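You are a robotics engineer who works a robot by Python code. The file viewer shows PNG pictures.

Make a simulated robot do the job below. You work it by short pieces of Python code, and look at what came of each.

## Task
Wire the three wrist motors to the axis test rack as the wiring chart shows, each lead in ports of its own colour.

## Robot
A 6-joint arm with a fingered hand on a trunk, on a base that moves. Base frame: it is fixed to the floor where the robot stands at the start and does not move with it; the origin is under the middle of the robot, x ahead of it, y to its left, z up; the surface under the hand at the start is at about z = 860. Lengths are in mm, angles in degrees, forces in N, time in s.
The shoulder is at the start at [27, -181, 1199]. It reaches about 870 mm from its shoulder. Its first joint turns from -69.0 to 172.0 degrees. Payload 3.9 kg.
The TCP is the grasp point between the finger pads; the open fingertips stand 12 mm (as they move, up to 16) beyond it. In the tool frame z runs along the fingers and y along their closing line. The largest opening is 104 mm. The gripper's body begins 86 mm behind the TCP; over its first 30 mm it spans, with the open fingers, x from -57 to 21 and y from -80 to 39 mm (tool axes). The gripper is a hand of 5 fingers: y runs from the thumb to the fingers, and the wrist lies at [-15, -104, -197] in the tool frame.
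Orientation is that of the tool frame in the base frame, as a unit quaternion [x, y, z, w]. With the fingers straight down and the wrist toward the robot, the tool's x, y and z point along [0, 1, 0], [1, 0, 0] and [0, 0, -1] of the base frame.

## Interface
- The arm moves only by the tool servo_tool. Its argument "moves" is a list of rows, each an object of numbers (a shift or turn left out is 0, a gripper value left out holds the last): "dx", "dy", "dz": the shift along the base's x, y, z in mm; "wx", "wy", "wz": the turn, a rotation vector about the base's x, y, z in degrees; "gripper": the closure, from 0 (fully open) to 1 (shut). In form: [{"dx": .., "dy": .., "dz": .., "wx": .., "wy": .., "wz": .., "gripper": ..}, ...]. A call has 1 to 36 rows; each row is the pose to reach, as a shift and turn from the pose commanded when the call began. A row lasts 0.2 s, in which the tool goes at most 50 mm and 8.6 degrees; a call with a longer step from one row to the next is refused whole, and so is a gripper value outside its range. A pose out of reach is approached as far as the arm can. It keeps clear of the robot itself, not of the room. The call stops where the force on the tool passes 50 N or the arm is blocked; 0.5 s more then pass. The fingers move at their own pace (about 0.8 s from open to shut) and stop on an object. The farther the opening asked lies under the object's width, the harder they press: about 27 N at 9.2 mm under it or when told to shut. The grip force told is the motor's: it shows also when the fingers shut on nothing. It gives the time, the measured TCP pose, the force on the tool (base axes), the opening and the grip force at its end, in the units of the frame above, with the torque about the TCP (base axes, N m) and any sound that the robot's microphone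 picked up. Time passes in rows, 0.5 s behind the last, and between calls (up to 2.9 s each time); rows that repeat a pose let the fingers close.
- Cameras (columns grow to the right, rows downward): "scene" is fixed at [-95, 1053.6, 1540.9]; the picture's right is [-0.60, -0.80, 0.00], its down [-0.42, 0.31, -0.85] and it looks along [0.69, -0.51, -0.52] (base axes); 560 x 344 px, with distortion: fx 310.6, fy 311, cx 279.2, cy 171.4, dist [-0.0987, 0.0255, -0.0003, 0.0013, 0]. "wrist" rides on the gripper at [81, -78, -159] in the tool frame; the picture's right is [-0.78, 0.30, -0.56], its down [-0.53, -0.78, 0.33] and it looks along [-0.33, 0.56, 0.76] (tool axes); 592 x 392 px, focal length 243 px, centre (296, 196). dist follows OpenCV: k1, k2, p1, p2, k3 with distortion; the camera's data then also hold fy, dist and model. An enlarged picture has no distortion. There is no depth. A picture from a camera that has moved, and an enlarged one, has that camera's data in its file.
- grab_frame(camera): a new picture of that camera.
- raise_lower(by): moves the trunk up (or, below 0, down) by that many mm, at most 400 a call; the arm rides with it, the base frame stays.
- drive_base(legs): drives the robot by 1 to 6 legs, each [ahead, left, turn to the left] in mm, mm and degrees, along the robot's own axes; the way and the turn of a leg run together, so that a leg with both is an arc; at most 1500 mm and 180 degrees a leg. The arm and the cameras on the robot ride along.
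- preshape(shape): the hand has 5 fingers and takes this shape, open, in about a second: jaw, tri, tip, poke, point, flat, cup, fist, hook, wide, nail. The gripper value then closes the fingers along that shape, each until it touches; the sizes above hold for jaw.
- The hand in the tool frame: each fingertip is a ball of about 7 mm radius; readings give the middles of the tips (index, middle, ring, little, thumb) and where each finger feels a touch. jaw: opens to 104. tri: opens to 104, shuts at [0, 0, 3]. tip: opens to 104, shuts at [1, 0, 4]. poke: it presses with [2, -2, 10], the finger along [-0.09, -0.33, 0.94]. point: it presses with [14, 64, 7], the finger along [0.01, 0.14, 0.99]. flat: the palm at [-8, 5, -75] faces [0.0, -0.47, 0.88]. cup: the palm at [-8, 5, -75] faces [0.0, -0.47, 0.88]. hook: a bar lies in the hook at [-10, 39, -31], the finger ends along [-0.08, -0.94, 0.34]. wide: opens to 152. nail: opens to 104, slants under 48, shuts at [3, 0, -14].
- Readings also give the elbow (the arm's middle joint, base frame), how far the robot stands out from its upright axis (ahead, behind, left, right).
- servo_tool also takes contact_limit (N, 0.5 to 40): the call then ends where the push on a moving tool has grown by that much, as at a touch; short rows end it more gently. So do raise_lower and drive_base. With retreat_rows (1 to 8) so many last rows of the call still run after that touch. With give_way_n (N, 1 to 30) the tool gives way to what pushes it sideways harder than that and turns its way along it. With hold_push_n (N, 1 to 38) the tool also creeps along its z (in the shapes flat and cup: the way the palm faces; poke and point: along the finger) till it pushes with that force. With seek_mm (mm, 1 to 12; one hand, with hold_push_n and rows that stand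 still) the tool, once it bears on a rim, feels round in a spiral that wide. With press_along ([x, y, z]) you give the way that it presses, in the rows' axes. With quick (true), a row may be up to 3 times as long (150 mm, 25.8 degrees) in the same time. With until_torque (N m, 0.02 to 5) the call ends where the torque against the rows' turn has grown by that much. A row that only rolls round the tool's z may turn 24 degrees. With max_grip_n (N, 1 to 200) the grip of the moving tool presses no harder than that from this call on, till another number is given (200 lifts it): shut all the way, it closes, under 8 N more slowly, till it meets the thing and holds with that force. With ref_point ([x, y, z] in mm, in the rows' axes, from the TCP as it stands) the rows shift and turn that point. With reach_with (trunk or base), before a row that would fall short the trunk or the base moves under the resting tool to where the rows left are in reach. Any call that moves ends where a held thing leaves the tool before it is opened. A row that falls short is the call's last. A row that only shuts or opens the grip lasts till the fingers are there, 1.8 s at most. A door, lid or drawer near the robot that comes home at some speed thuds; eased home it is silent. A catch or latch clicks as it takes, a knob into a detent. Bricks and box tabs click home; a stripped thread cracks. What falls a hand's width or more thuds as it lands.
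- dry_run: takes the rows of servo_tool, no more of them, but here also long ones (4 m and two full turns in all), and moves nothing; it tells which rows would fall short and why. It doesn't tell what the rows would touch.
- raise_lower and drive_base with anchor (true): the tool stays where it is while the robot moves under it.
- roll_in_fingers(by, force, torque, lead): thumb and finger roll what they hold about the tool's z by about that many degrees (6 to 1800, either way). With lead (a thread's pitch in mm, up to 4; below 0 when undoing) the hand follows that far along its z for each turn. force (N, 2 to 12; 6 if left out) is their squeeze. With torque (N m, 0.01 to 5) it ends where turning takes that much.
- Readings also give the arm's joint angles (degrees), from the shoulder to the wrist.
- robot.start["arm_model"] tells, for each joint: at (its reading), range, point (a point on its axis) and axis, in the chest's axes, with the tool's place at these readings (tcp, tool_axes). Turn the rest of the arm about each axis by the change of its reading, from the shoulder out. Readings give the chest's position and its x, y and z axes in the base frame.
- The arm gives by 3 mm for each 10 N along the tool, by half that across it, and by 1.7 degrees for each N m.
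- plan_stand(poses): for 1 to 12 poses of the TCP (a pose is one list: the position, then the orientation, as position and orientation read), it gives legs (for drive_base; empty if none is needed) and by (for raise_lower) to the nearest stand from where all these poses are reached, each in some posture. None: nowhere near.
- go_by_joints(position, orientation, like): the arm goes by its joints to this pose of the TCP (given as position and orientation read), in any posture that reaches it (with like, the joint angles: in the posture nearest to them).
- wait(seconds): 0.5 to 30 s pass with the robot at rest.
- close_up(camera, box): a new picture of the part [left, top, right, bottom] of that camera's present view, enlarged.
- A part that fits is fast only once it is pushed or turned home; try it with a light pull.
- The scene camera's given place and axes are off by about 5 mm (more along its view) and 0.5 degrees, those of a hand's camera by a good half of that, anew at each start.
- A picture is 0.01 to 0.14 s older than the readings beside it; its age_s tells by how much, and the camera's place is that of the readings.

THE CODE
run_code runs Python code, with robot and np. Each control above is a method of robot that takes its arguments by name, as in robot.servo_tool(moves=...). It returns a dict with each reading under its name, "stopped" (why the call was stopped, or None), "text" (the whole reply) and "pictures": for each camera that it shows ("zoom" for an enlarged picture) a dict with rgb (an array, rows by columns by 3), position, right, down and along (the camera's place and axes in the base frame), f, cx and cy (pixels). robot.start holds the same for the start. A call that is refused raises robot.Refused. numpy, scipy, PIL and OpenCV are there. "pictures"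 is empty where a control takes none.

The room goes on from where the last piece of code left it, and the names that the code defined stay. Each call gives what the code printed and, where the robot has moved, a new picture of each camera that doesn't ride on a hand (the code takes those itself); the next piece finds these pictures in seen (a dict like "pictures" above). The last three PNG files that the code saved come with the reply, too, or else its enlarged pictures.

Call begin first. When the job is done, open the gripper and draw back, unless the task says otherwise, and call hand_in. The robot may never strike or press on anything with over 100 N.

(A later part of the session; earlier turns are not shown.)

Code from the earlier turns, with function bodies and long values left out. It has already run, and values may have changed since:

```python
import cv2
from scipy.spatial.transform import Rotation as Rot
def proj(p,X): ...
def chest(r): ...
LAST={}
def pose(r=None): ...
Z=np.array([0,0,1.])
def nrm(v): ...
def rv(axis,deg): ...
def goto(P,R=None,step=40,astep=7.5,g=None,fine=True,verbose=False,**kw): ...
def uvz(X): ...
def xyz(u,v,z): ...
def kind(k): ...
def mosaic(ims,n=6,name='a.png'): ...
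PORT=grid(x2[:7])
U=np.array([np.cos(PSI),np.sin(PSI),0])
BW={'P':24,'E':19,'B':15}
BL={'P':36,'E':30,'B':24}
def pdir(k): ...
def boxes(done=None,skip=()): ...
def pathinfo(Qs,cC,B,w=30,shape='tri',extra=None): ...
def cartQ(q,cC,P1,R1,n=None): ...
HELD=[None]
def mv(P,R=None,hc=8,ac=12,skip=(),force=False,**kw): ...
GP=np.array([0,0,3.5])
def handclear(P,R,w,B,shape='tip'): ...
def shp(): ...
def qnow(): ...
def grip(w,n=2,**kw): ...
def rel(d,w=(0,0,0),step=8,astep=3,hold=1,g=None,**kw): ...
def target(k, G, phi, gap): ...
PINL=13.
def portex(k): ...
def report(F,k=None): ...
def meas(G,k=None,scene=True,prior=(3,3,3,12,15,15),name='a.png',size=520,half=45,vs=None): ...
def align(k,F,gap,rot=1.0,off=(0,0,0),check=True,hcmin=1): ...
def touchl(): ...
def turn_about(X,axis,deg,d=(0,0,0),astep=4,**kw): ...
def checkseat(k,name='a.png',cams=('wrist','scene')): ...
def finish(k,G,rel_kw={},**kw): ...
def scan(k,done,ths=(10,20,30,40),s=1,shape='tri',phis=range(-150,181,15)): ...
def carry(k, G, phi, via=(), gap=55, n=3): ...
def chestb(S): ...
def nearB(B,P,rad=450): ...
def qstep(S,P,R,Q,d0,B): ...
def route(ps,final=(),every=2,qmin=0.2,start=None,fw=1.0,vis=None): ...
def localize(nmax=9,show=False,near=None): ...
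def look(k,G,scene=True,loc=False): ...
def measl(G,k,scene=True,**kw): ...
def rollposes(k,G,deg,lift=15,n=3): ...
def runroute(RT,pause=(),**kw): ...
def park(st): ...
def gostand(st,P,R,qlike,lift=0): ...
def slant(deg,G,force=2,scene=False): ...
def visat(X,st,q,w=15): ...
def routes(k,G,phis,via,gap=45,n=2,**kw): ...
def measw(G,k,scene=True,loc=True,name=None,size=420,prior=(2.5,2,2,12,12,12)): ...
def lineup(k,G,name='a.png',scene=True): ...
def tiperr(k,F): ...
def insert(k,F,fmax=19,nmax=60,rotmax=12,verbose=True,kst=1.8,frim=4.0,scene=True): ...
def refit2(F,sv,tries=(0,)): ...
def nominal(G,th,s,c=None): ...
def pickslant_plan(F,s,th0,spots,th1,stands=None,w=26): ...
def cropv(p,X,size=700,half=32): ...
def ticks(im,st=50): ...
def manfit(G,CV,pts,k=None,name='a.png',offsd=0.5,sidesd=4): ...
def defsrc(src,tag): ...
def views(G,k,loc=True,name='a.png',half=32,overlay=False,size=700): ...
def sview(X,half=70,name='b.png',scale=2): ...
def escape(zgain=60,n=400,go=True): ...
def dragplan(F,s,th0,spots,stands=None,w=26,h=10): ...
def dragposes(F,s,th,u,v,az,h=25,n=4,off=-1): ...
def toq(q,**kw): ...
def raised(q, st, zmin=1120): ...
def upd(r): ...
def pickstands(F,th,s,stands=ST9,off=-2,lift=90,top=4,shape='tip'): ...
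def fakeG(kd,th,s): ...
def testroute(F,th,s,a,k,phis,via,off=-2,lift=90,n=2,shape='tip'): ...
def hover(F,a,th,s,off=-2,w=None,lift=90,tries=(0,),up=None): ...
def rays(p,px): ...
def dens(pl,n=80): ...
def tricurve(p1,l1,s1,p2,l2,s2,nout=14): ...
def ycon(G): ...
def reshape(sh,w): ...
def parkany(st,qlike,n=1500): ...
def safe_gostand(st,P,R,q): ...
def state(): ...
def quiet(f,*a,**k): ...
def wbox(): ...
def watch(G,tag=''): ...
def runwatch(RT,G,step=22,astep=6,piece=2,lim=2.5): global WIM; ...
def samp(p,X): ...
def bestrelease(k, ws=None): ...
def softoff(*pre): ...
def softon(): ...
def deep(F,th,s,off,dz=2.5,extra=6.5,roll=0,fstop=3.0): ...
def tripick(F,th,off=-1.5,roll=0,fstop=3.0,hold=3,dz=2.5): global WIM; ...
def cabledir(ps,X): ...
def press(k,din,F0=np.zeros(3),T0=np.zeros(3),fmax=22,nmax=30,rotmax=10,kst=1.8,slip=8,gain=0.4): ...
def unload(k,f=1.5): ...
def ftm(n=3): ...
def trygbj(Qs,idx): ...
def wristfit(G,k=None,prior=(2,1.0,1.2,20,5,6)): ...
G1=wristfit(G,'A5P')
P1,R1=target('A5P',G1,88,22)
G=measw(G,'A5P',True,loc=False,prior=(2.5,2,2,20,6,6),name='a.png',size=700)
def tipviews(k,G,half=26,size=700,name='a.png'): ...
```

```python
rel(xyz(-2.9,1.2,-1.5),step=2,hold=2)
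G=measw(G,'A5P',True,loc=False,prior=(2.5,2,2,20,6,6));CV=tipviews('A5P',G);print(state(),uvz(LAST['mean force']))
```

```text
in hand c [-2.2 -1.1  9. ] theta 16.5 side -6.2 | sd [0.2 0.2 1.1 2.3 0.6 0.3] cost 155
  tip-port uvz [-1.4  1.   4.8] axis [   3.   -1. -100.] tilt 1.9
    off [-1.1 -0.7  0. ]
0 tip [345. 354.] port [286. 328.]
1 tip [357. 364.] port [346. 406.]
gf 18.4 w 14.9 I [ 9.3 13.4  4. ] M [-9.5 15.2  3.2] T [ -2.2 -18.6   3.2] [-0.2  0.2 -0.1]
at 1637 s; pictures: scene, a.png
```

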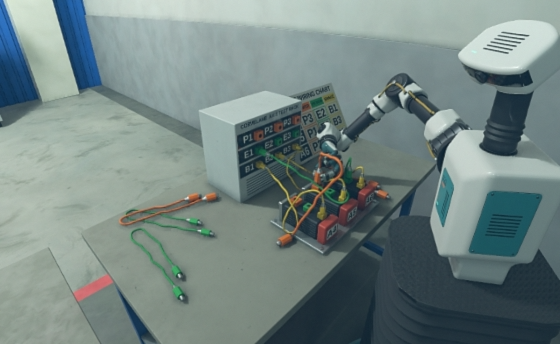

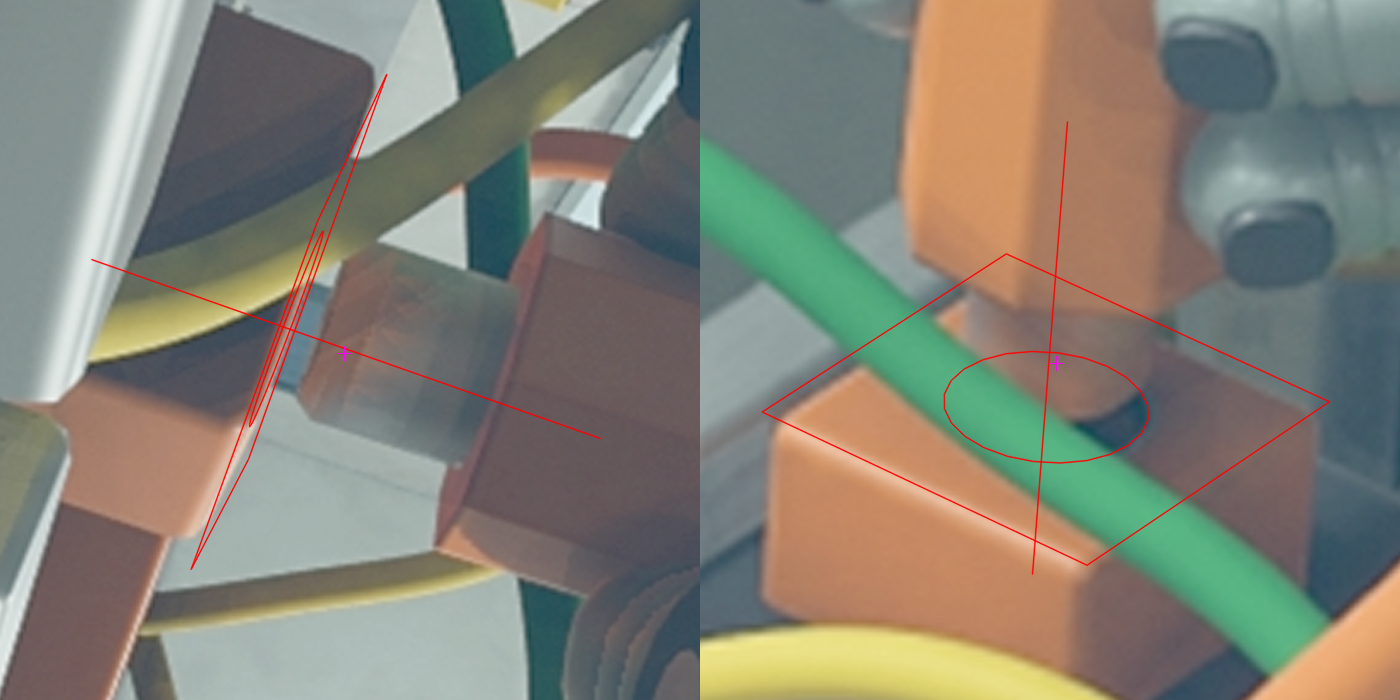

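```python
def seterr(G,k,gap,e):
    g0,e0=tiperr(k,G);d=-pdir(k)*(gap-g0)+xyz(*e)-e0;return dict(G,c=G['c']+d,Pc=G['Pc']+d)
G=seterr(G,'A5P',3.4,(-0.6,0.6,0))
ok=insert('A5P',G,remeasure=False,fmax=21,rotmax=10);print(ok,state())
ims=checkseat('A5P')
```

```text
fingers slipping
  -0.5 in -0.5 F [-0.   0.1 -0.1] M [-6. 21. 10.] rot [0. 0. 0.] gf 19 th -2  
   1.0 in 0.7 F [-0.3  0.5  0.5] M [ 2. 40. 18.] rot [0. 0. 0.] gf 19 th -2  
   2.5 in 1.6 F [-1.6  1.   1.7] M [ 7. 44.  8.] rot [0. 0. 0.] gf 27 th -2  
   3.1 in 1.4 F [-2.8  0.6  3. ] M [23. 11.  4.] rot [0. 0. 0.] gf 27 th -2  
   3.5 in 1.9 F [-2.3  0.7  2.9] M [-17. -14. -43.] rot [0. 0. 0.] gf 27 th -2  
   3.9 in 2.7 F [-1.1  0.1  2.2] M [ 3. 45. 23.] rot [0. 0. 0.] gf 27 th -3  
   4.5 in 3.2 F [-0.2 -0.4  2.3] M [ 50.  47. -10.] rot [0. 0. 0.] gf 26 th -3  
   5.6 in 3.8 F [-3.5  0.5  3.3] M [ 30.  97. -18.] rot [0. 0. 0.] gf 27 th -4  
  NO SNAP after 8 steps; moved [-5.9  0.3 -7.8] F [-3.5  0.5  3.3]
False gf 27.1 w 7.0 I [14.  10.1  4.5] M [-3.5 14.6  5.3] T [ -3.9 -18.5   2.7]
at 1649 s; pictures: scene, a.png
```

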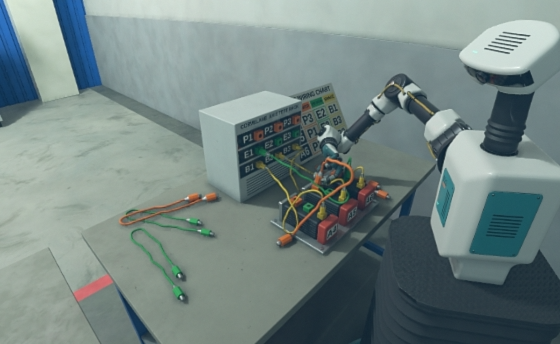

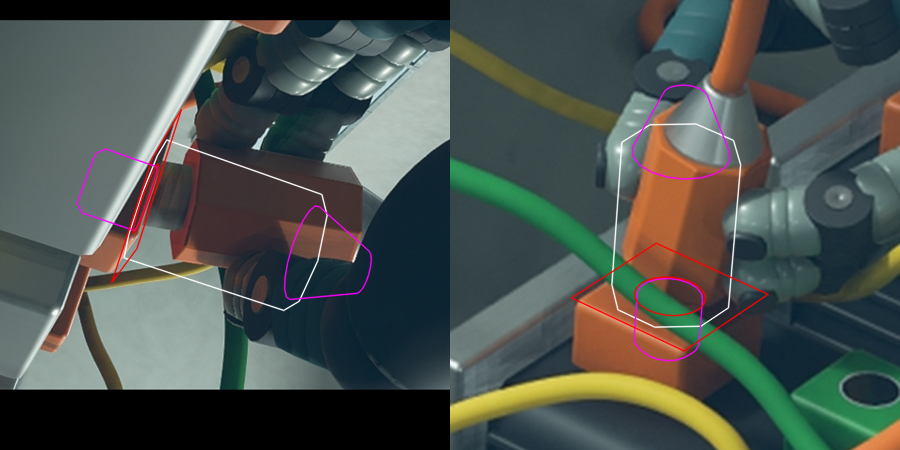

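```python
print(touchl(),uvz(LAST['mean force']))
P,R=pose();ax=nrm(-Z+0.19*U);Gx=dict(G,R=np.c_[ax,np.cross(np.cross(ax,R[:,1]),ax)/np.linalg.norm(np.cross(ax,R[:,1])),nrm(np.cross(ax,R[:,1]))]);Gx['c']=PORT['A5P']-Z*3.5-ax*31;Gx['ct']=R.T@(Gx['c']-P);Gx['Rt']=R.T@Gx['R']
G=measw(Gx,'A5P',True,loc=False,prior=(2.5,2,2,20,8,8),name='a.png',size=700)
```

```text
['touch: [[12.8, 6.5, 4.5], [-5.2, 11.4, 4.9], -, -, [-3.7, -14.0, 2.8]]'] [-4.6  1.2  3.2]
in hand c [-4.7 -1.9  5.9] theta 10.4 side -18.4 | sd [0.4 0.5 1.3 2.3 0.8 0.5] cost 77
  tip-port uvz [ 0.8 -1.6 -0.3] axis [ 23. -11. -97.] tilt 14.9
    off [-0.7 -0.  -0.9]
at 1649 s; pictures: a.png
```

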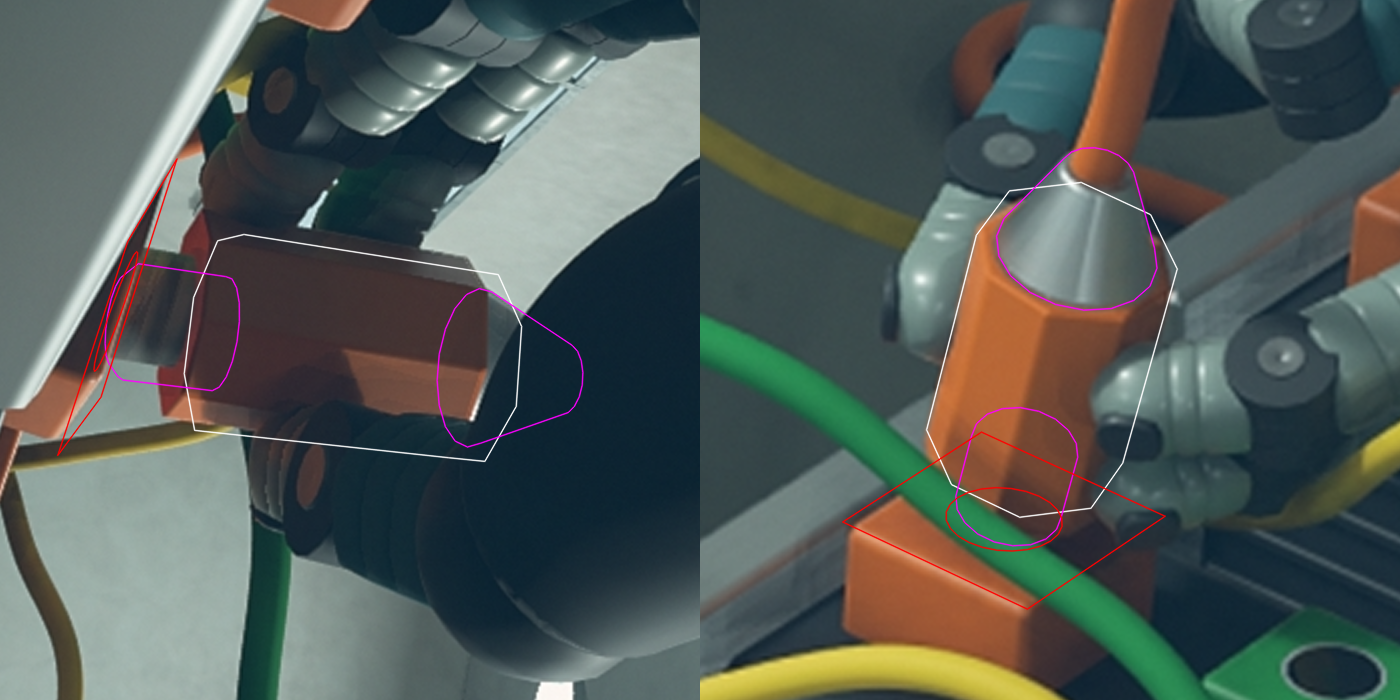

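```python
upd(robot.servo_tool(moves=[{'gripper':1}]*3,max_grip_n=12));upd(robot.wait(seconds=0.5));print(state(),uvz(LAST['mean force']))
H=PORT['A5P']-Z*2;w=xyz(4,9,0);P,R=pose();Rr=Rot.from_rotvec(np.radians(w)).as_matrix();print('top moves',uvz(Rr@Z*50),handclear(H+Rr@(P-H)-Z*6,Rr@R,20,boxes(skip=('A5P',)),'tri'))
for i in range(3):
    turn_about(H,nrm(w),np.linalg.norm(w)/3,astep=2);Fm=np.array(LAST['mean force']);print(state(),uvz(Fm))
    lat=Fm*[1,1,0]
    if np.linalg.norm(lat)>3: rel(lat*0.2,hold=1)
G,CV=views(G,'A5P',loc=False,half=45)
```

```text
gf 8.4 w 6.9 I [ 8.7 11.5  4.9] M [-7.2 14.2  6.1] T [ -5.3 -19.9   3.8] [-1.1 -1.1  0.8]
top moves [ 7.8 -3.5 49.3] (12.3, 'f6', 21)
gf 8.4 w 7.7 I [10.2 11.9  4.4] M [-8.8 13.3  5.5] T [ -5.3 -19.9   3.8] [-1.1 -0.5  1.4]
gf 11.9 w 6.5 I [10.2 11.9  4.4] M [-8.1 13.6  5.3] T [ -3.9 -19.3   4.1] [-0.8 -0.1  2.3]
gf 12.1 w 6.5 I [10.6 12.2  5.8] M [-8.1 13.6  5.3] T [ -3.9 -19.3   4.1] [-1.8 -0.1  2.5]
  view 0 {'top': [584.0, 381.0], 'base': [494.0, 369.0], 'tip': [141.0, 322.0]} port [144. 292.]
  view 1 {'top': [379.0, 129.0], 'base': [367.0, 218.0], 'tip': [328.0, 521.0]} port [345. 539.]
  predicted gap -0.3 err [ 4.6 -2.5  0. ]
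at 1654 s; pictures: scene, a.png, b.png
```

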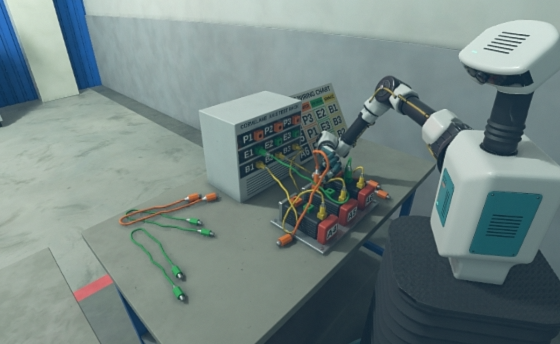

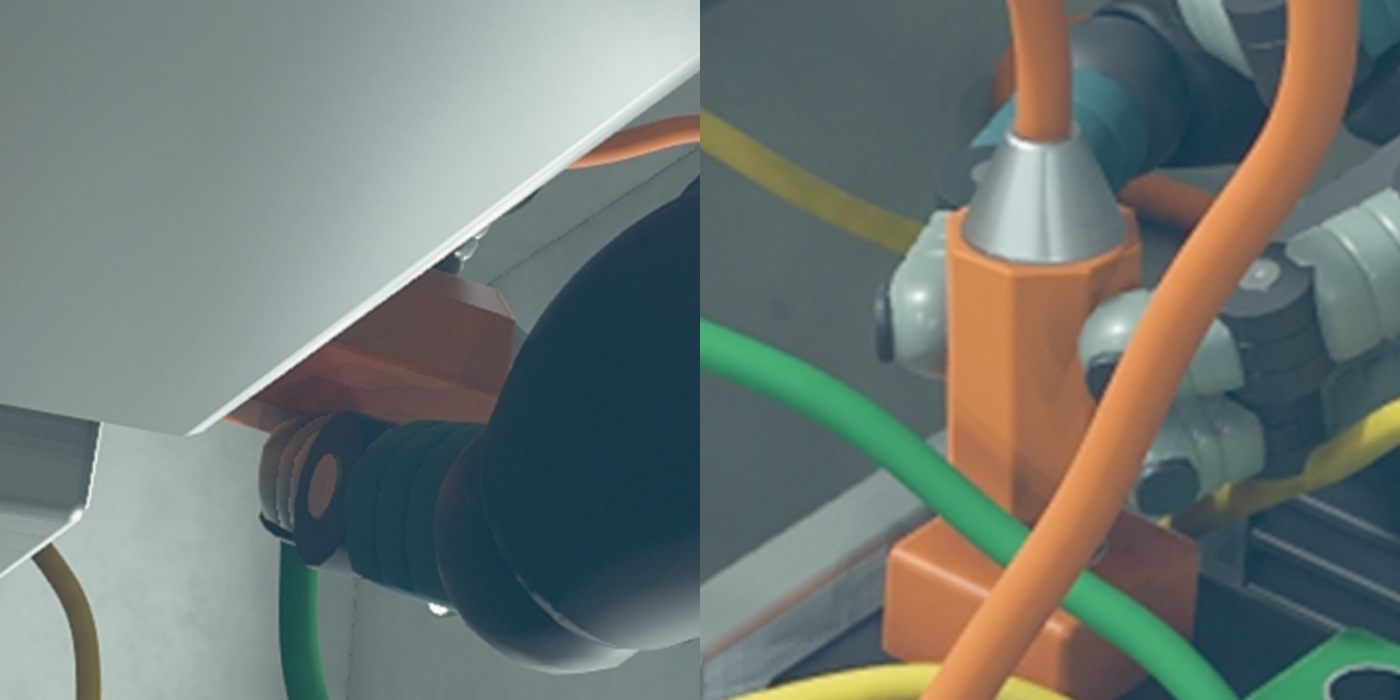

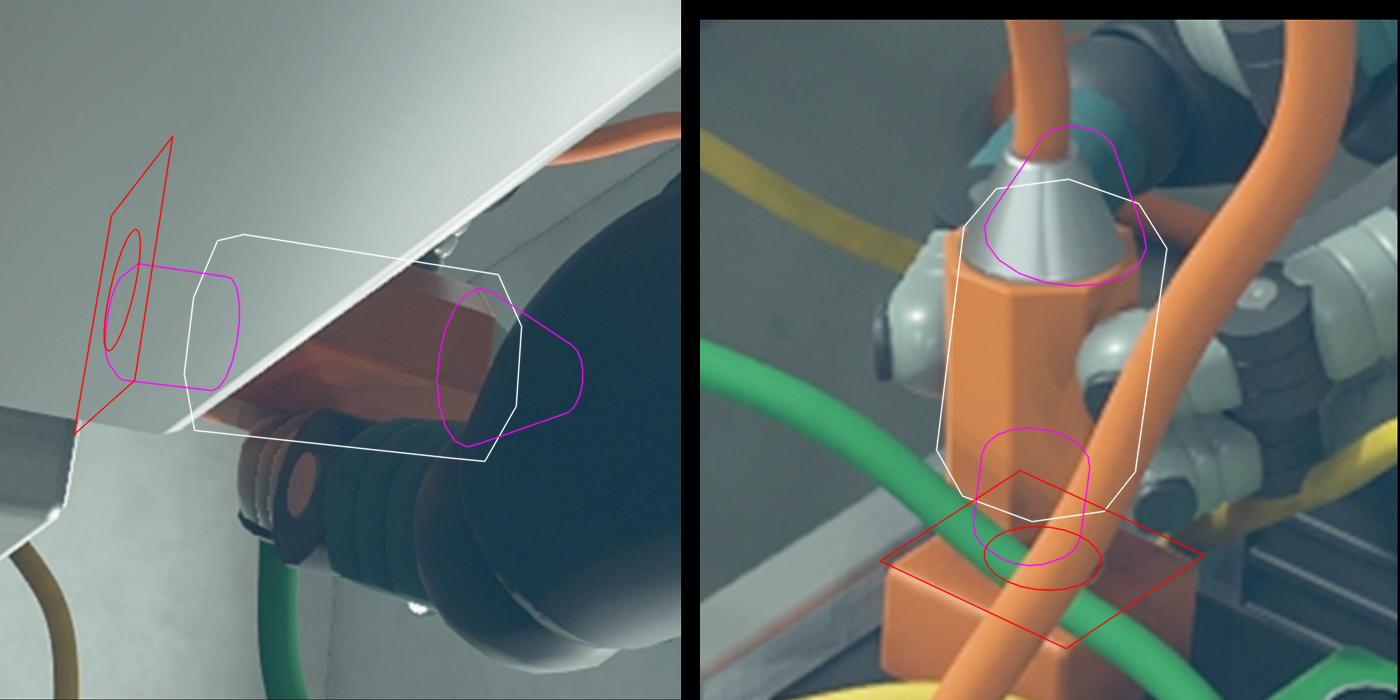

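```python
w=xyz(-1.5,-4,0);turn_about(H,nrm(w),np.linalg.norm(w),astep=2);print(state(),uvz(LAST['mean force']))
ok=press('A5P',3.5,fmax=8,rotmax=0,nmax=9,gain=0.2,slip=6);print(state())
ims=checkseat('A5P')
```

```text
gf 8.1 w 6.5 I [ 8.7 11.9  5.8] M [-6.5 14.7  4.6] T [ -3.9 -19.3   4.1] [-1.1 -0.6  1.1]
   5.3 in 4.0 F [-0.3  0.1  2.4] M [-14.  -5.   8.] rot [0. 0. 0.] gf 11 x [ 8.8 -7.9 -3.9]  
   6.5 in 4.9 F [-0.8  0.6  2.8] M [-44. -20.  17.] rot [0. 0. 0.] gf 12 x [ 8.8 -8.8 -4.8]  
   7.7 in 5.5 F [-1.3  0.6  4. ] M [-44.   6. -16.] rot [0. 0. 0.] gf 12 x [ 8.8 -8.8 -4.8]  
   8.9 in 6.2 F [-1.2 -0.1  4.9] M [-39. -36.  15.] rot [0. 0. 0.] gf 12 x [ 8.8 -8.8 -4.8]  
  10.1 in 6.6 F [-0.7 -0.   6.2] M [-37.   9.  -5.] rot [0. 0. 0.] gf 12 x [ 9.2 -8.8 -6.3]  
  10.5 in 6.4 F [-1.5 -0.2  7.3] M [-37. -20.   5.] rot [0. 0. 0.] gf 12 x [ 9.2 -8.8 -6.3]  
  10.9 in 6.9 F [-1.2  0.1  7.2] M [-45.   2.   6.] rot [0. 0. 0.] gf 12 x [ 9.2 -8.8 -6.3]  
  11.3 in 7.4 F [-1.4 -0.2  7. ] M [-13. -12.   1.] rot [0. 0. 0.] gf 12 x [ 9.2 -8.8 -6.3]  
  11.7 in 7.6 F [-1.1  0.6  7.3] M [-39.   7.   6.] rot [0. 0. 0.] gf 12 x [ 9.2 -8.8 -6.3]  
  NO SNAP [-3.2 -0.1 -6. ]
gf 12.2 w 7.8 I [ 9.2 11.9  5. ] M [-8.8 13.8  4.9] T [ -6.3 -20.2   4.7]
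at 1667 s; pictures: scene, a.png
```

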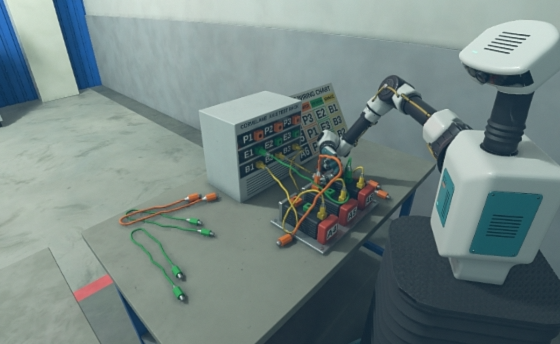

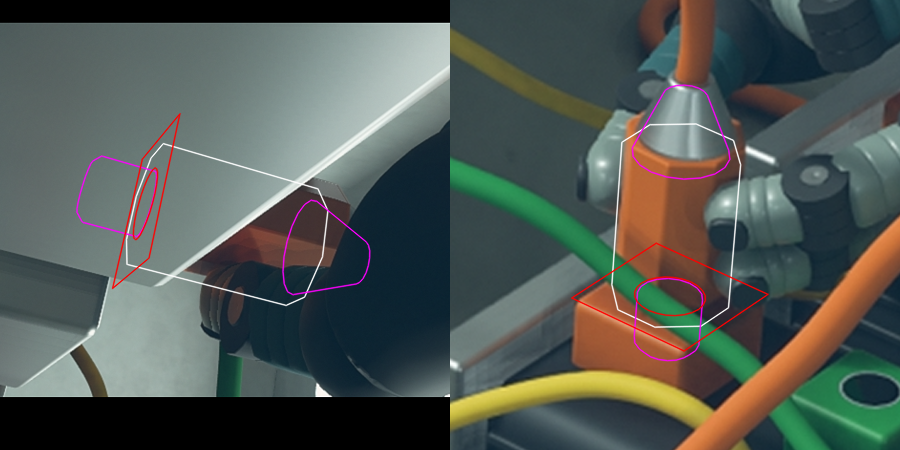

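```python
def tiptarget(k,phi,th=35,back=None,depth=8.6):
    kd=kind(k);back=BL[kd]/2-8 if back is None else back;t=np.radians(th)
    Gt=nominal(dict(kd=kd),th,1,c=GP+np.array([np.cos(t),0,np.sin(t)])*back);return (Gt,)+target(k,Gt,phi,-depth)
def tipoptions(k,phis,ths=(30,38)):
    B=boxes(skip=(k,))
    for th in ths:
        for phi in phis:
            Gt,P1,R1=tiptarget(k,phi,th);Q=cartQ(qnow(),chest(LAST),P1+pdir(k)*7,R1)
            if Q is None: print(th,phi,'no');continue
            I=pathinfo(Q,chest(LAST),B);print(th,phi,handclear(P1+pdir(k)*7,R1,BW[kind(k)]+2,B,'tip'),'arm %.0f mg %.0f sv %.2f'%(I['arm'].min(),I['mg'].min(),I['sv'].min()))
unload('A5P',1.2);grip(36,3,max_grip_n=200);HELD[0]=None;print(uvz(LAST['mean force']))
rel(xyz(0,-8,22),step=6,hold=1,contact_limit=4);rel(xyz(0,-40,45),step=10,hold=2,contact_limit=4);print(LAST['stopped'],uvz(LAST['mean force']))
tipoptions('A5P',(60,75,88));ims=checkseat('A5P');print(handclear(*pose(),104,boxes(),'tip'))
```

```text
unloaded [ 0.9 -0.1 -0.8] gf 8.7 w 6.6 I [ 9.4 10.8  5.2] M [-9.1 13.8  5.6] T [ -5.2 -19.6   4.5]
[ 0.8 -0.3  0.1]
None [ 0.4 -0.3  0.5]
30 60 no
30 75 (20.4, 'plugA6E', 34) arm 65 mg 19 sv 0.09
30 88 (23.7, 'A5E', 1) arm 57 mg 19 sv 0.13
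38 60 no
38 75 (24.3, 'A5E', 1) arm 77 mg 19 sv 0.10
38 88 (24.2, 'A5E', 0) arm 48 mg 19 sv 0.13
(49.7, 'plugA6E', 5)
at 1676 s; pictures: scene, a.png
```

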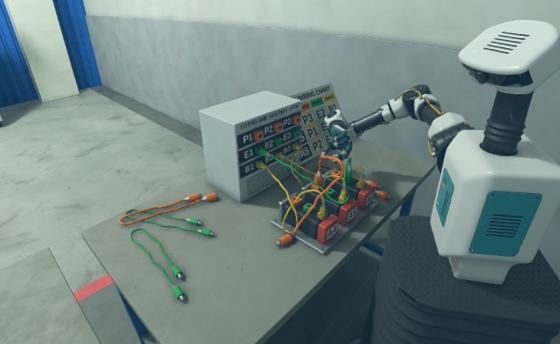

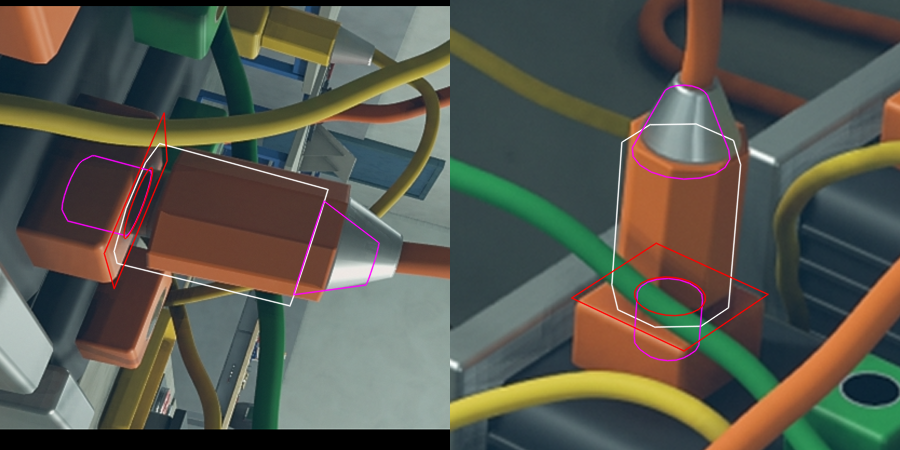

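```python
def tipgo(k,phi,th=32,depth=8.0,back=None,side=(0,0,0)):
    kd=kind(k);Gt,P1,R1=tiptarget(k,phi,th,back,depth);P1=P1+xyz(*side);d=pdir(k);a=nrm(R1[:,2]-d*(R1[:,2]@d))
    if shp()!='tip': upd(robot.preshape(shape='tip'))
    grip(BW[kd]+12,3,max_grip_n=200)
    mv(P1-a*34-d*40,R1,hc=2);goto(P1-a*14-d*10,R1,step=8);goto(P1,R1,step=4);print(ftm(1))
    return views(Gt,k,loc=True,half=44)
Gt,CV=tipgo('A5P',82,32,depth=7.5,side=(-1.5,0,0))
```

```text
Traceback (most recent call last):
  File "code252", line 8, in <module>
    Gt,CV=tipgo('A5P',82,32,depth=7.5,side=(-1.5,0,0))
          ~~~~~^^^^^^^^^^^^^^^^^^^^^^^^^^^^^^^^^^^^^^^
  File "code252", line 6, in tipgo
    mv(P1-a*34-d*40,R1,hc=2);goto(P1-a*14-d*10,R1,step=8);goto(P1,R1,step=4);print(ftm(1))
    ~~^^^^^^^^^^^^^^^^^^^^^^
  File "code22", line 32, in mv
    if Qs is None: raise RuntimeError('no straight path')
                   ^^^^^^^^^^^^^^^^^^^^^^^^^^^^^^^^^^^^^^
RuntimeError: no straight path
at 1679 s; pictures: scene
```

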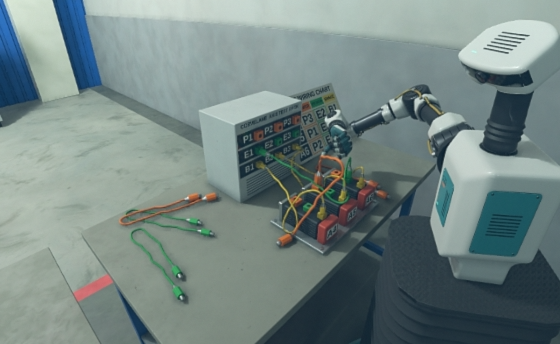

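```python
print(qnow())
for phi in (88,92,96):
    for th in (25,32):
        Gt,P1,R1=tiptarget('A5P',phi,th,None,7.5);d=pdir('A5P');a_=nrm(R1[:,2]-d*(R1[:,2]@d));Q=cartQ(qnow(),chest(LAST),P1-a_*34-d*40,R1)
        Q2=None if Q is None else cartQ(Q[-1],chest(LAST),P1+d*7,R1)
        if Q2 is None: print(phi,th,'no');continue
        I=pathinfo(np.vstack([Q,Q2]),chest(LAST),boxes());print(phi,th,Q2[-1].round(),'arm %.0f sv %.2f'%(I['arm'].min(),I['sv'].min()),I['sv'][-1].round(2))
```

```text
[-30.8  95.9  86.2  -3.   96.4 -19. ]
88 25 [-43. 111.  91.   1.  79. -31.] arm 61 sv 0.13 0.23
88 32 [-40. 111.  92.  -3.  77. -23.] arm 54 sv 0.13 0.23
92 25 [-47. 115.  89.   3.  83. -35.] arm 46 sv 0.13 0.25
92 32 [-43. 116.  90.  -1.  81. -27.] arm 39 sv 0.13 0.26
96 25 [-49. 119.  86.   4.  87. -38.] arm 30 sv 0.13 0.27
96 32 [-46. 119.  87.  -0.  84. -31.] arm 24 sv 0.13 0.28
at 1679 s; pictures: none, as the robot has not moved
```

```python
Gt,CV=tipgo('A5P',88,30,depth=7.5,side=(-1.5,0,0))
```

```text
(array([ 0.3, -0. ,  0.3]), array([ -8.,  12., -30.]))
  loc ['A6P'] tcp shift [1.2 1.1 0.2] sd [0.4 0.5 1.5] rms 0.00
  view 0 {'top': [618.0, 438.0], 'base': [510.0, 402.0], 'tip': [142.0, 282.0]} port [197. 321.]
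  view 1 {'top': [369.0, 111.0], 'base': [361.0, 207.0], 'tip': [336.0, 536.0]} port [322. 475.]
  predicted gap -8.4 err [-2.4 -0.6  0. ]
at 1684 s; pictures: scene, a.png, b.png
```

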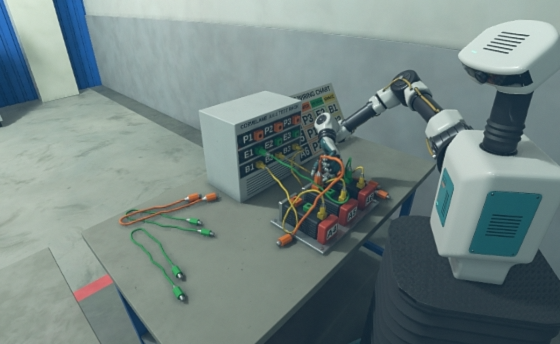

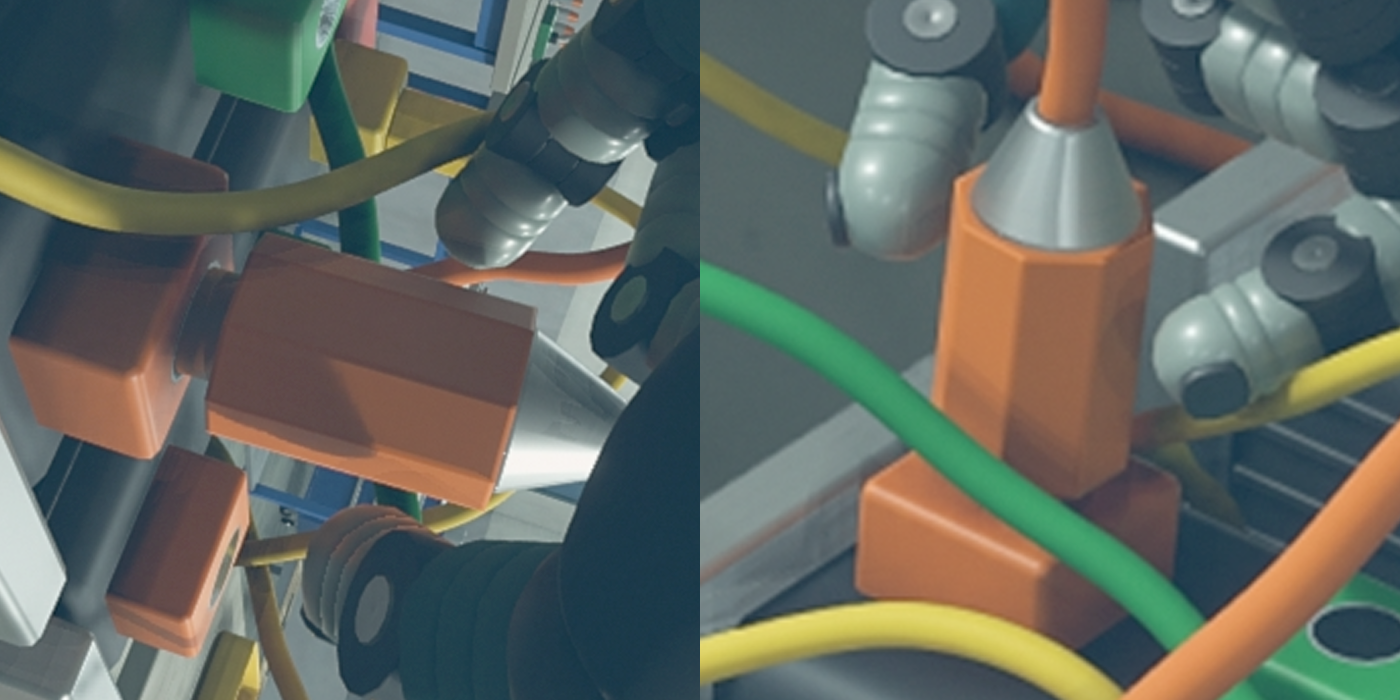

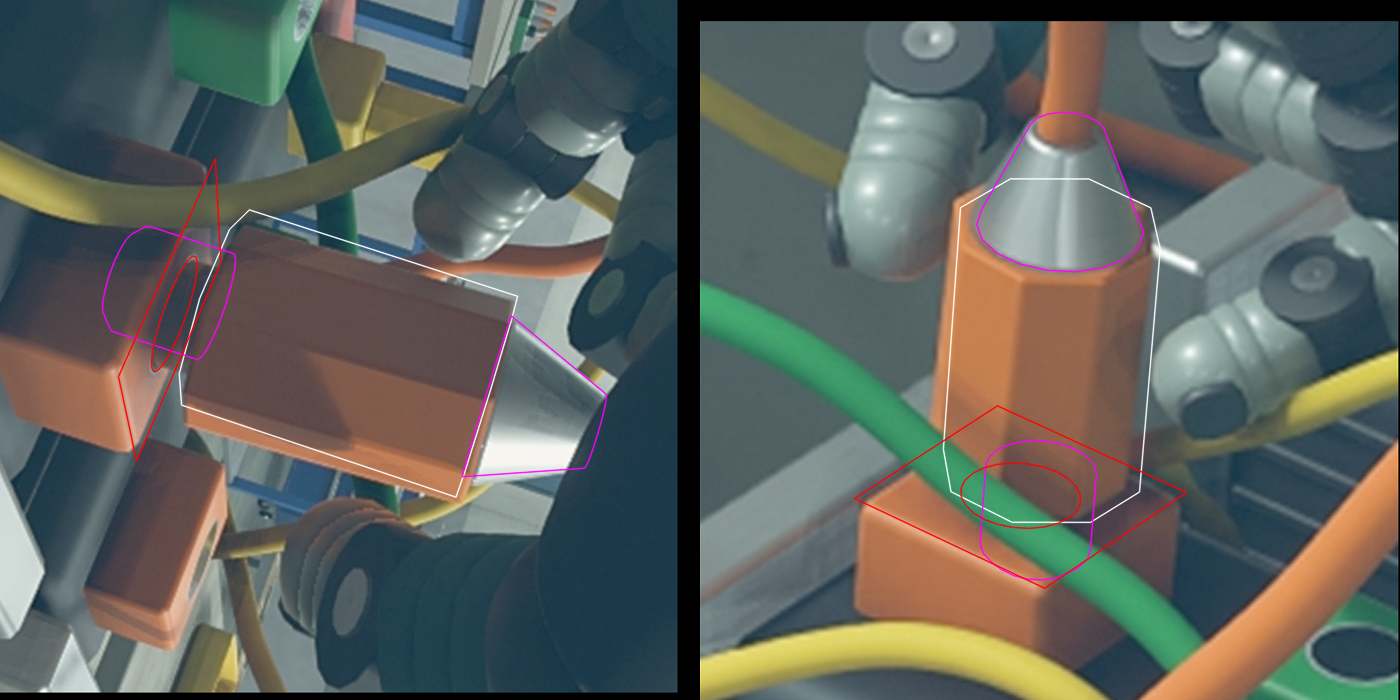

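```python
def tipsnap(k,shift,din=8.0,fmax=24):
    rel(xyz(*shift),hold=2);f,t=ftm(2);F0=xyz(*f);T0=xyz(*t)
    upd(robot.servo_tool(moves=[{'gripper':1}]*4,max_grip_n=200));upd(robot.wait(seconds=1));print(state(),uvz(LAST['mean force']-F0),touchl())
    ok=press(k,din,F0=F0,T0=T0,fmax=fmax,rotmax=8,slip=10,kst=1.4,gain=0.3);print(state());checkseat(k);return ok
ok=tipsnap('A5P',(1.9,0.6,0))
```

```text
gf 27.4 w 14.3 I [-0.4 16.1  4. ] M [ -9.4  -2.4 -59.4] T [  0.2 -16.4   2.3] [ 0.  -0.   0.3] ['touch: [[-0.5, 12.5, 3.4], -, -, -, [0.2, -11.2, 2.2]]']
   9.1 in 8.0 F [0.9 1.1 1.5] M [-63.  26.  59.] rot [0. 0. 0.] gf 27 x [-0.4 -9.4  0.2]  
  10.3 in 6.9 F [ 1.  -0.5  4.8] M [-2. 80. 35.] rot [0. 0. 0.] gf 27 x [-0.4 -9.4 -0.7]  
  11.5 in 6.2 F [-0.6 -0.   7.4] M [-34.  14.  43.] rot [-0.  2.  0.] gf 28 x [ 0.1 -9.4 -0.7]  
  12.7 in 7.2 F [-1.2 -0.7  7.7] M [-10.  17.  57.] rot [-0.  2.  0.] gf 27 x [ 0.1 -9.4 -0.7]  
  13.9 in 7.0 F [-1.4  0.3  9.6] M [-45.   3.  30.] rot [-0.  2.  0.] gf 27 x [ 0.1 -9.4 -2.2]  
  15.1 in 6.5 F [-0.8 -0.9 12. ] M [-1. 85. 34.] rot [-1.  2.  0.] gf 27 x [ 0.1 -9.4 -2.2]  
  16.3 in 7.1 F [-1.1 -1.4 12.9] M [31. 91. 38.] rot [-1.  4.  0.] gf 27 x [-0.1 -9.4 -2.8]  
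  17.5 in 8.1 F [-1.6 -0.2 13.1] M [-22.  32.  33.] rot [-1.  6.  0.] gf 27 x [-0.1 -9.4 -4.3]  
  18.7 in 8.4 F [-1.6 -0.6 14.4] M [-9. 50.  8.] rot [-1.  7.  0.] gf 27 x [-0.1 -9.4 -4.3]  
  19.9 in 8.4 F [-0.9 -1.  16. ] M [11. 90.  7.] rot [-1.  8.  0.] gf 27 x [-0.3 -9.4 -5.5]  
  21.1 in 9.4 F [-0.4 -0.2 16.3] M [-40. 100. -27.] rot [-1.  8.  0.] gf 27 x [-0.3 -9.4 -5.5]  
  22.3 in 10.2 F [-0.  -0.  16.9] M [-57.  99. -20.] rot [-1.  8.  0.] gf 27 x [-0.3 -9.4 -7. ]  
  23.5 in 10.9 F [-0.1 -1.9 17.6] M [  0. 123.  -5.] rot [-1.  8.  0.] gf 27 x [ 0.6 -9.4 -7. ]  
  24.7 in 11.9 F [-1.3 -1.2 17.9] M [-17. 122. -36.] rot [-1.  8.  0.] gf 27 x [ 0.3 -9.4 -9.3]  
  fingers slipping
  NO SNAP [ -0.1  -0.8 -10.2]
gf 26.7 w 13.3 I [ 0.3 17.7  5.2] M [ -9.4  -2.4 -59.4] T [ -9.3 -13.7   1.1]
at 1707 s; pictures: scene, a.png
```

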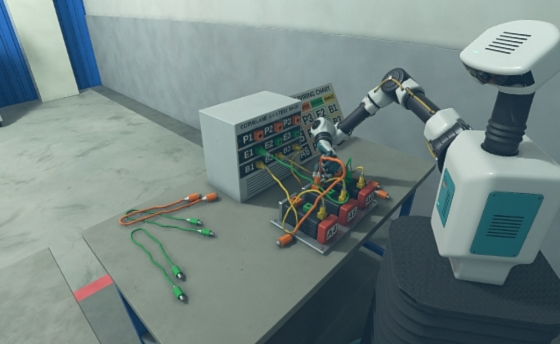

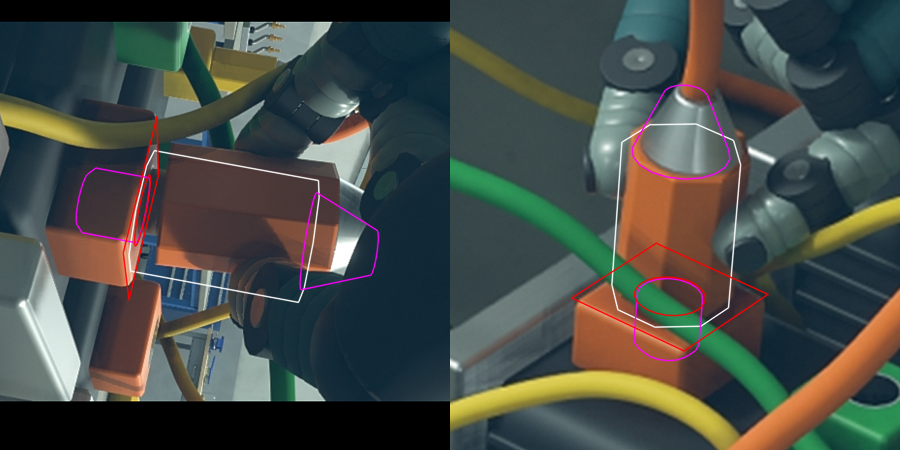

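```python
def tiptarget(k,phi,th=35,back=None,depth=8.6,bias=0):
    kd=kind(k);back=BL[kd]/2-8 if back is None else back;t=np.radians(th);d=pdir(k)
    Gt=nominal(dict(kd=kd),th,1,c=GP+np.array([np.cos(t),0,np.sin(t)])*back);P,R=target(k,Gt,phi,-depth)
    if bias:
        n=nrm(np.cross(d,R[:,1]));Rr=rv(n,bias)
        if (Rr@-R[:,1])@d<0: Rr=rv(n,-bias)
        X=P+R@GP;c=P+R@Gt['ct'];Rp=R@Gt['Rt'];R=Rr@R;P=X-R@GP;Gt=dict(Gt,ct=R.T@(c-P),Rt=R.T@Rp)
    return Gt,P,R
unload('A5P',1.5);grip(36,3,max_grip_n=200);print(uvz(LAST['mean force']))
for th in (45,52,60):
    Gt,P1,R1=tiptarget('A5P',88,th,9,8.3,8);Q=cartQ(qnow(),chest(LAST),P1-Z*7,R1)
    if Q is None: print(th,'no');continue
    I=pathinfo(Q,chest(LAST),boxes());print(th,Q[-1].round(),'arm %.0f sv %.2f'%(I['arm'].min(),I['sv'].min()),handclear(P1-Z*7,R1,26,boxes(skip=('A5P',)),'tip'))
```

```text
unloaded [-0.5 -0.8  1.1] gf 27.0 w 13.3 I [-0.4 16.9  5.1] M [ -9.4  -2.4 -59.4] T [ -6.9 -13.5   1.9]
[ 0.1 -0.2  0.3]
45 [-44. 121.  89.  -1.  82. -12.] arm 22 sv 0.25 (24.9, 'f5', 8)
52 [-43. 124.  89.  -4.  81.  -6.] arm 22 sv 0.25 (24.9, 'f5', 8)
60 [-43. 128.  88.  -6.  81.  -0.] arm 23 sv 0.25 (25.0, 'f5', 8)
at 1712 s; pictures: scene
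```

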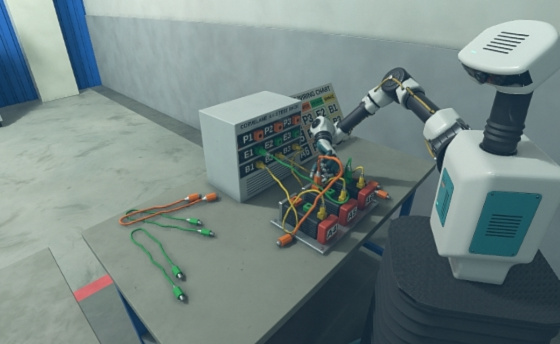

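```python
for phi in (82,85,88):
    Gt,P1,R1=tiptarget('A5P',phi,50,9,8.3,8);Q=cartQ(qnow(),chest(LAST),P1+Z*3,R1)
    if Q is not None:
        I=pathinfo(Q,chest(LAST),boxes());print(phi,I['arm'].min(),I['sv'].min())
        if I['sv'].min()>0.13: break
goto(P1,R1,step=4,astep=3);print(ftm(2))
Gt,CV=views(Gt,'A5P',loc=True,half=44)
```

```text
82 37.733154296875 0.2512836215538285
(array([ 0.3, -0.4,  0.2]), array([12.,  8., 20.]))
  loc ['A6P'] tcp shift [ 0.9  0.7 -0.1] sd [0.8 0.4 1.3] rms 0.00
  view 0 {'top': [627.0, 359.0], 'base': [513.0, 356.0], 'tip': [148.0, 343.0]} port [203. 336.]
  view 1 {'top': [370.0, 110.0], 'base': [362.0, 207.0], 'tip': [335.0, 536.0]} port [352. 477.]
  predicted gap -8.4 err [0.7 1.8 0. ]
at 1715 s; pictures: scene, a.png, b.png
```

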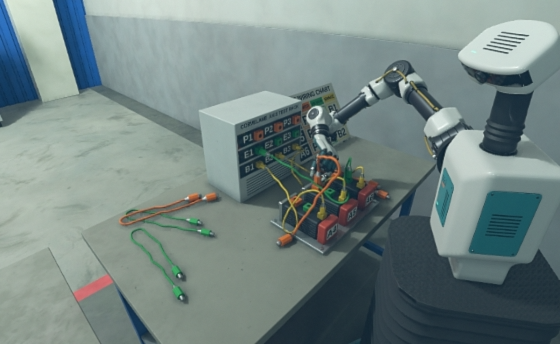

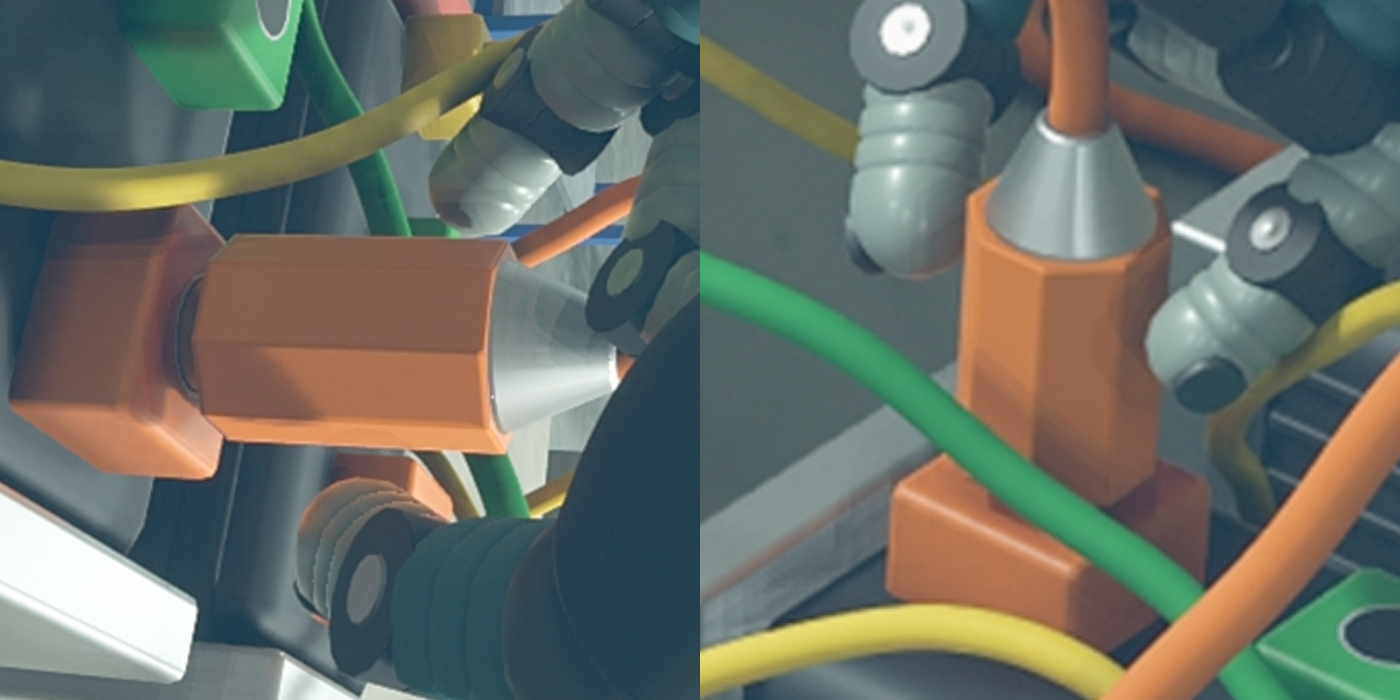

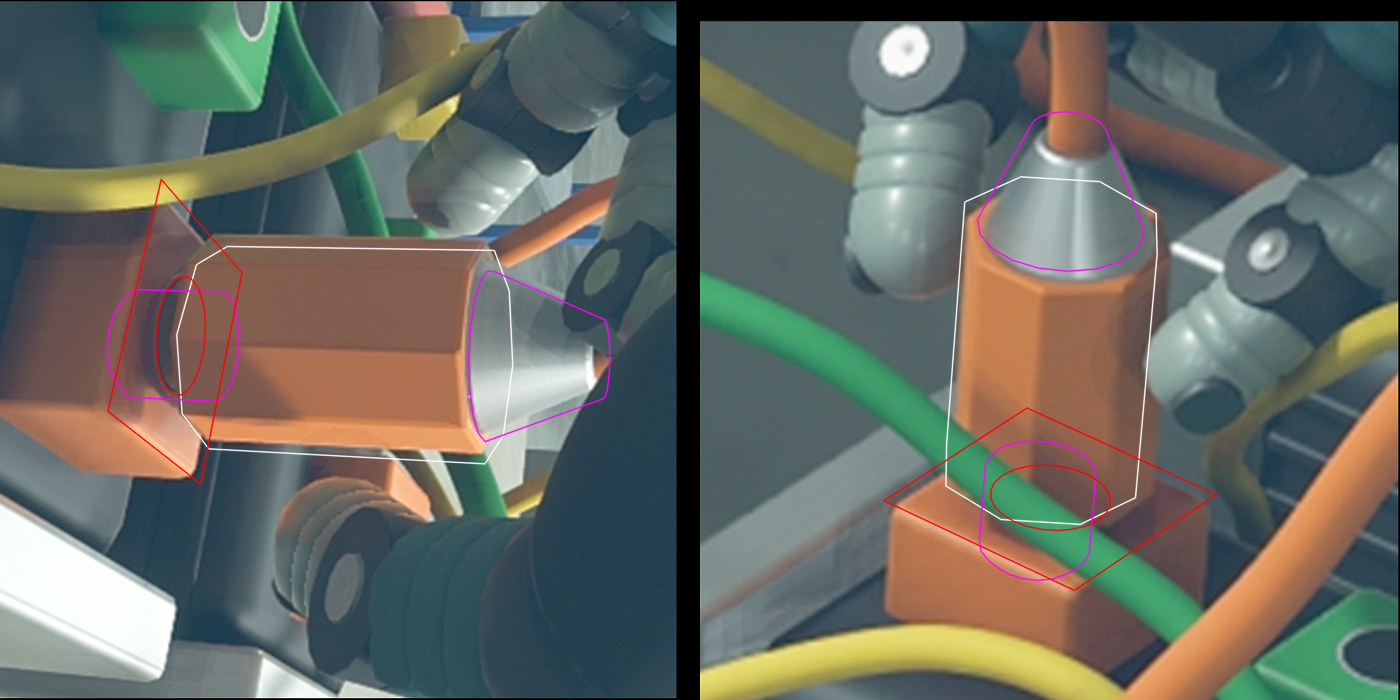

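```python
def tipsnap(k,shift,din=8.0,fmax=26,rotmax=0):
    rel(xyz(*shift),hold=2);f,t=ftm(2);F0=xyz(*f);T0=xyz(*t)
    upd(robot.servo_tool(moves=[{'gripper':1}]*4,max_grip_n=200));upd(robot.wait(seconds=1));print(state(),uvz(LAST['mean force']-F0),touchl())
    ok=press(k,din,F0=F0,T0=T0,fmax=fmax,rotmax=rotmax,slip=10,kst=1.4,gain=0.3);print(state());checkseat(k);return ok
ok=tipsnap('A5P',(-1,-0.5,-1))
```

```text
gf 26.7 w 15.9 I [ 2.  14.1  3.6] M [ -7.5  -1.5 -59.2] T [ -4.7 -18.    1.7] [-0.2 -3.8  0.1] ['touch: [[1.6, 11.0, 4.0], -, -, -, [-3.5, -13.0, 2.0]]']
   7.9 in 8.0 F [-0.3 -3.5 -0.1] M [ 56. -55. -17.] rot [0. 0. 0.] gf 27 x [ 2.  -7.5 -4.1]  
   8.3 in 8.2 F [ 0.  -1.3  0.1] M [-59. -15. -25.] rot [0. 0. 0.] gf 27 x [ 1.6 -7.5 -4.7]  
   9.5 in 9.4 F [-0.3 -0.2  0.1] M [-98. -17. -22.] rot [0. 0. 0.] gf 27 x [ 1.6 -7.5 -4.7]  
  10.7 in 9.0 F [-0.4  0.2  2.4] M [ -81.  -14. -103.] rot [0. 0. 0.] gf 27 x [ 1.6 -7.5 -6. ]  
  11.9 in 9.6 F [-0.9  0.3  3.2] M [-73. -44. -77.] rot [0. 0. 0.] gf 26 x [ 1.6 -7.5 -6. ]  
  13.1 in 8.6 F [-0.5 -1.   6.3] M [-73. -10. -92.] rot [0. 0. 0.] gf 27 x [ 1.6 -7.5 -6. ]  
  14.3 in 9.1 F [-0.9 -0.5  7.2] M [-56. -20. -66.] rot [0. 0. 0.] gf 27 x [ 1.6 -7.5 -7.2]  
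  15.5 in 9.2 F [-1.4 -0.2  8.9] M [-103.  -51.  -66.] rot [0. 0. 0.] gf 27 x [ 1.6 -7.5 -7.2]  
  16.7 in 9.0 F [-0.5 -1.1 10.7] M [-93.  66. -75.] rot [0. 0. 0.] gf 27 x [ 1.6 -7.5 -8.3]  
  17.9 in 9.3 F [ 0.3 -1.5 12. ] M [-51. 101. -81.] rot [0. 0. 0.] gf 27 x [ 1.6 -7.5 -8.3]  
  19.1 in 9.2 F [-0.6 -0.3 13.8] M [-107.   47.  -74.] rot [0. 0. 0.] gf 27 x [ 1.6 -7.5 -8.4]  
  20.3 in 8.9 F [ 0.5 -0.5 16. ] M [-97. 143. -83.] rot [0. 0. 0.] gf 26 x [ 1.6 -7.5 -8.4]  
  21.5 in 9.5 F [ 0.8 -1.  16.8] M [-108.  142. -108.] rot [0. 0. 0.] gf 27 x [ 1.  -7.5 -8.9]  
  22.7 in 9.7 F [-1.1 -0.8 18.2] M [-88.  78. -98.] rot [0. 0. 0.] gf 26 x [  1.5  -7.5 -10.1]  
  23.9 in 9.9 F [-0.5 -0.6 19.7] M [-102.  151. -117.] rot [0. 0. 0.] gf 27 x [  1.5  -7.5 -11.6]  
  25.1 in 10.4 F [-0.4 -1.7 20.5] M [ -99.  136. -123.] rot [0. 0. 0.] gf 27 x [  1.5  -7.5 -11. ]  
  26.3 in 11.0 F [ 0.3 -0.6 21.4] M [-126.  164. -130.] rot [0. 0. 0.] gf 27 x [  1.5  -7.5 -12.6]  
  27.5 in 12.8 F [-0.  -1.2 20.5] M [-105.  184.  -48.] rot [0. 0. 0.] gf 27 x [  0.9  -7.5 -12.6]  
  28.7 in 13.2 F [ 0.2 -2.  21.7] M [-137.  207.  -17.] rot [0. 0. 0.] gf 27 x [  0.9  -7.5 -12.5]  
  29.1 in 13.3 F [ 0.3 -0.9 22.1] M [-141.  232.  -58.] rot [0. 0. 0.] gf 27 x [  0.9  -7.5 -12. ]  
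  30.3 in 14.3 F [ 0.4 -0.1 22.3] M [-197.  213.  -75.] rot [0. 0. 0.] gf 27 x [  0.9  -7.5 -14.6]  ['heard: snap']
  snap [ -2.3  -7.4 -12.3]
gf 26.8 w 15.4 I [ 0.9 13.9  3.3] M [ -7.5  -1.5 -59.2] T [-14.6 -15.4   0.1]
at 1747 s; pictures: scene, a.png
```

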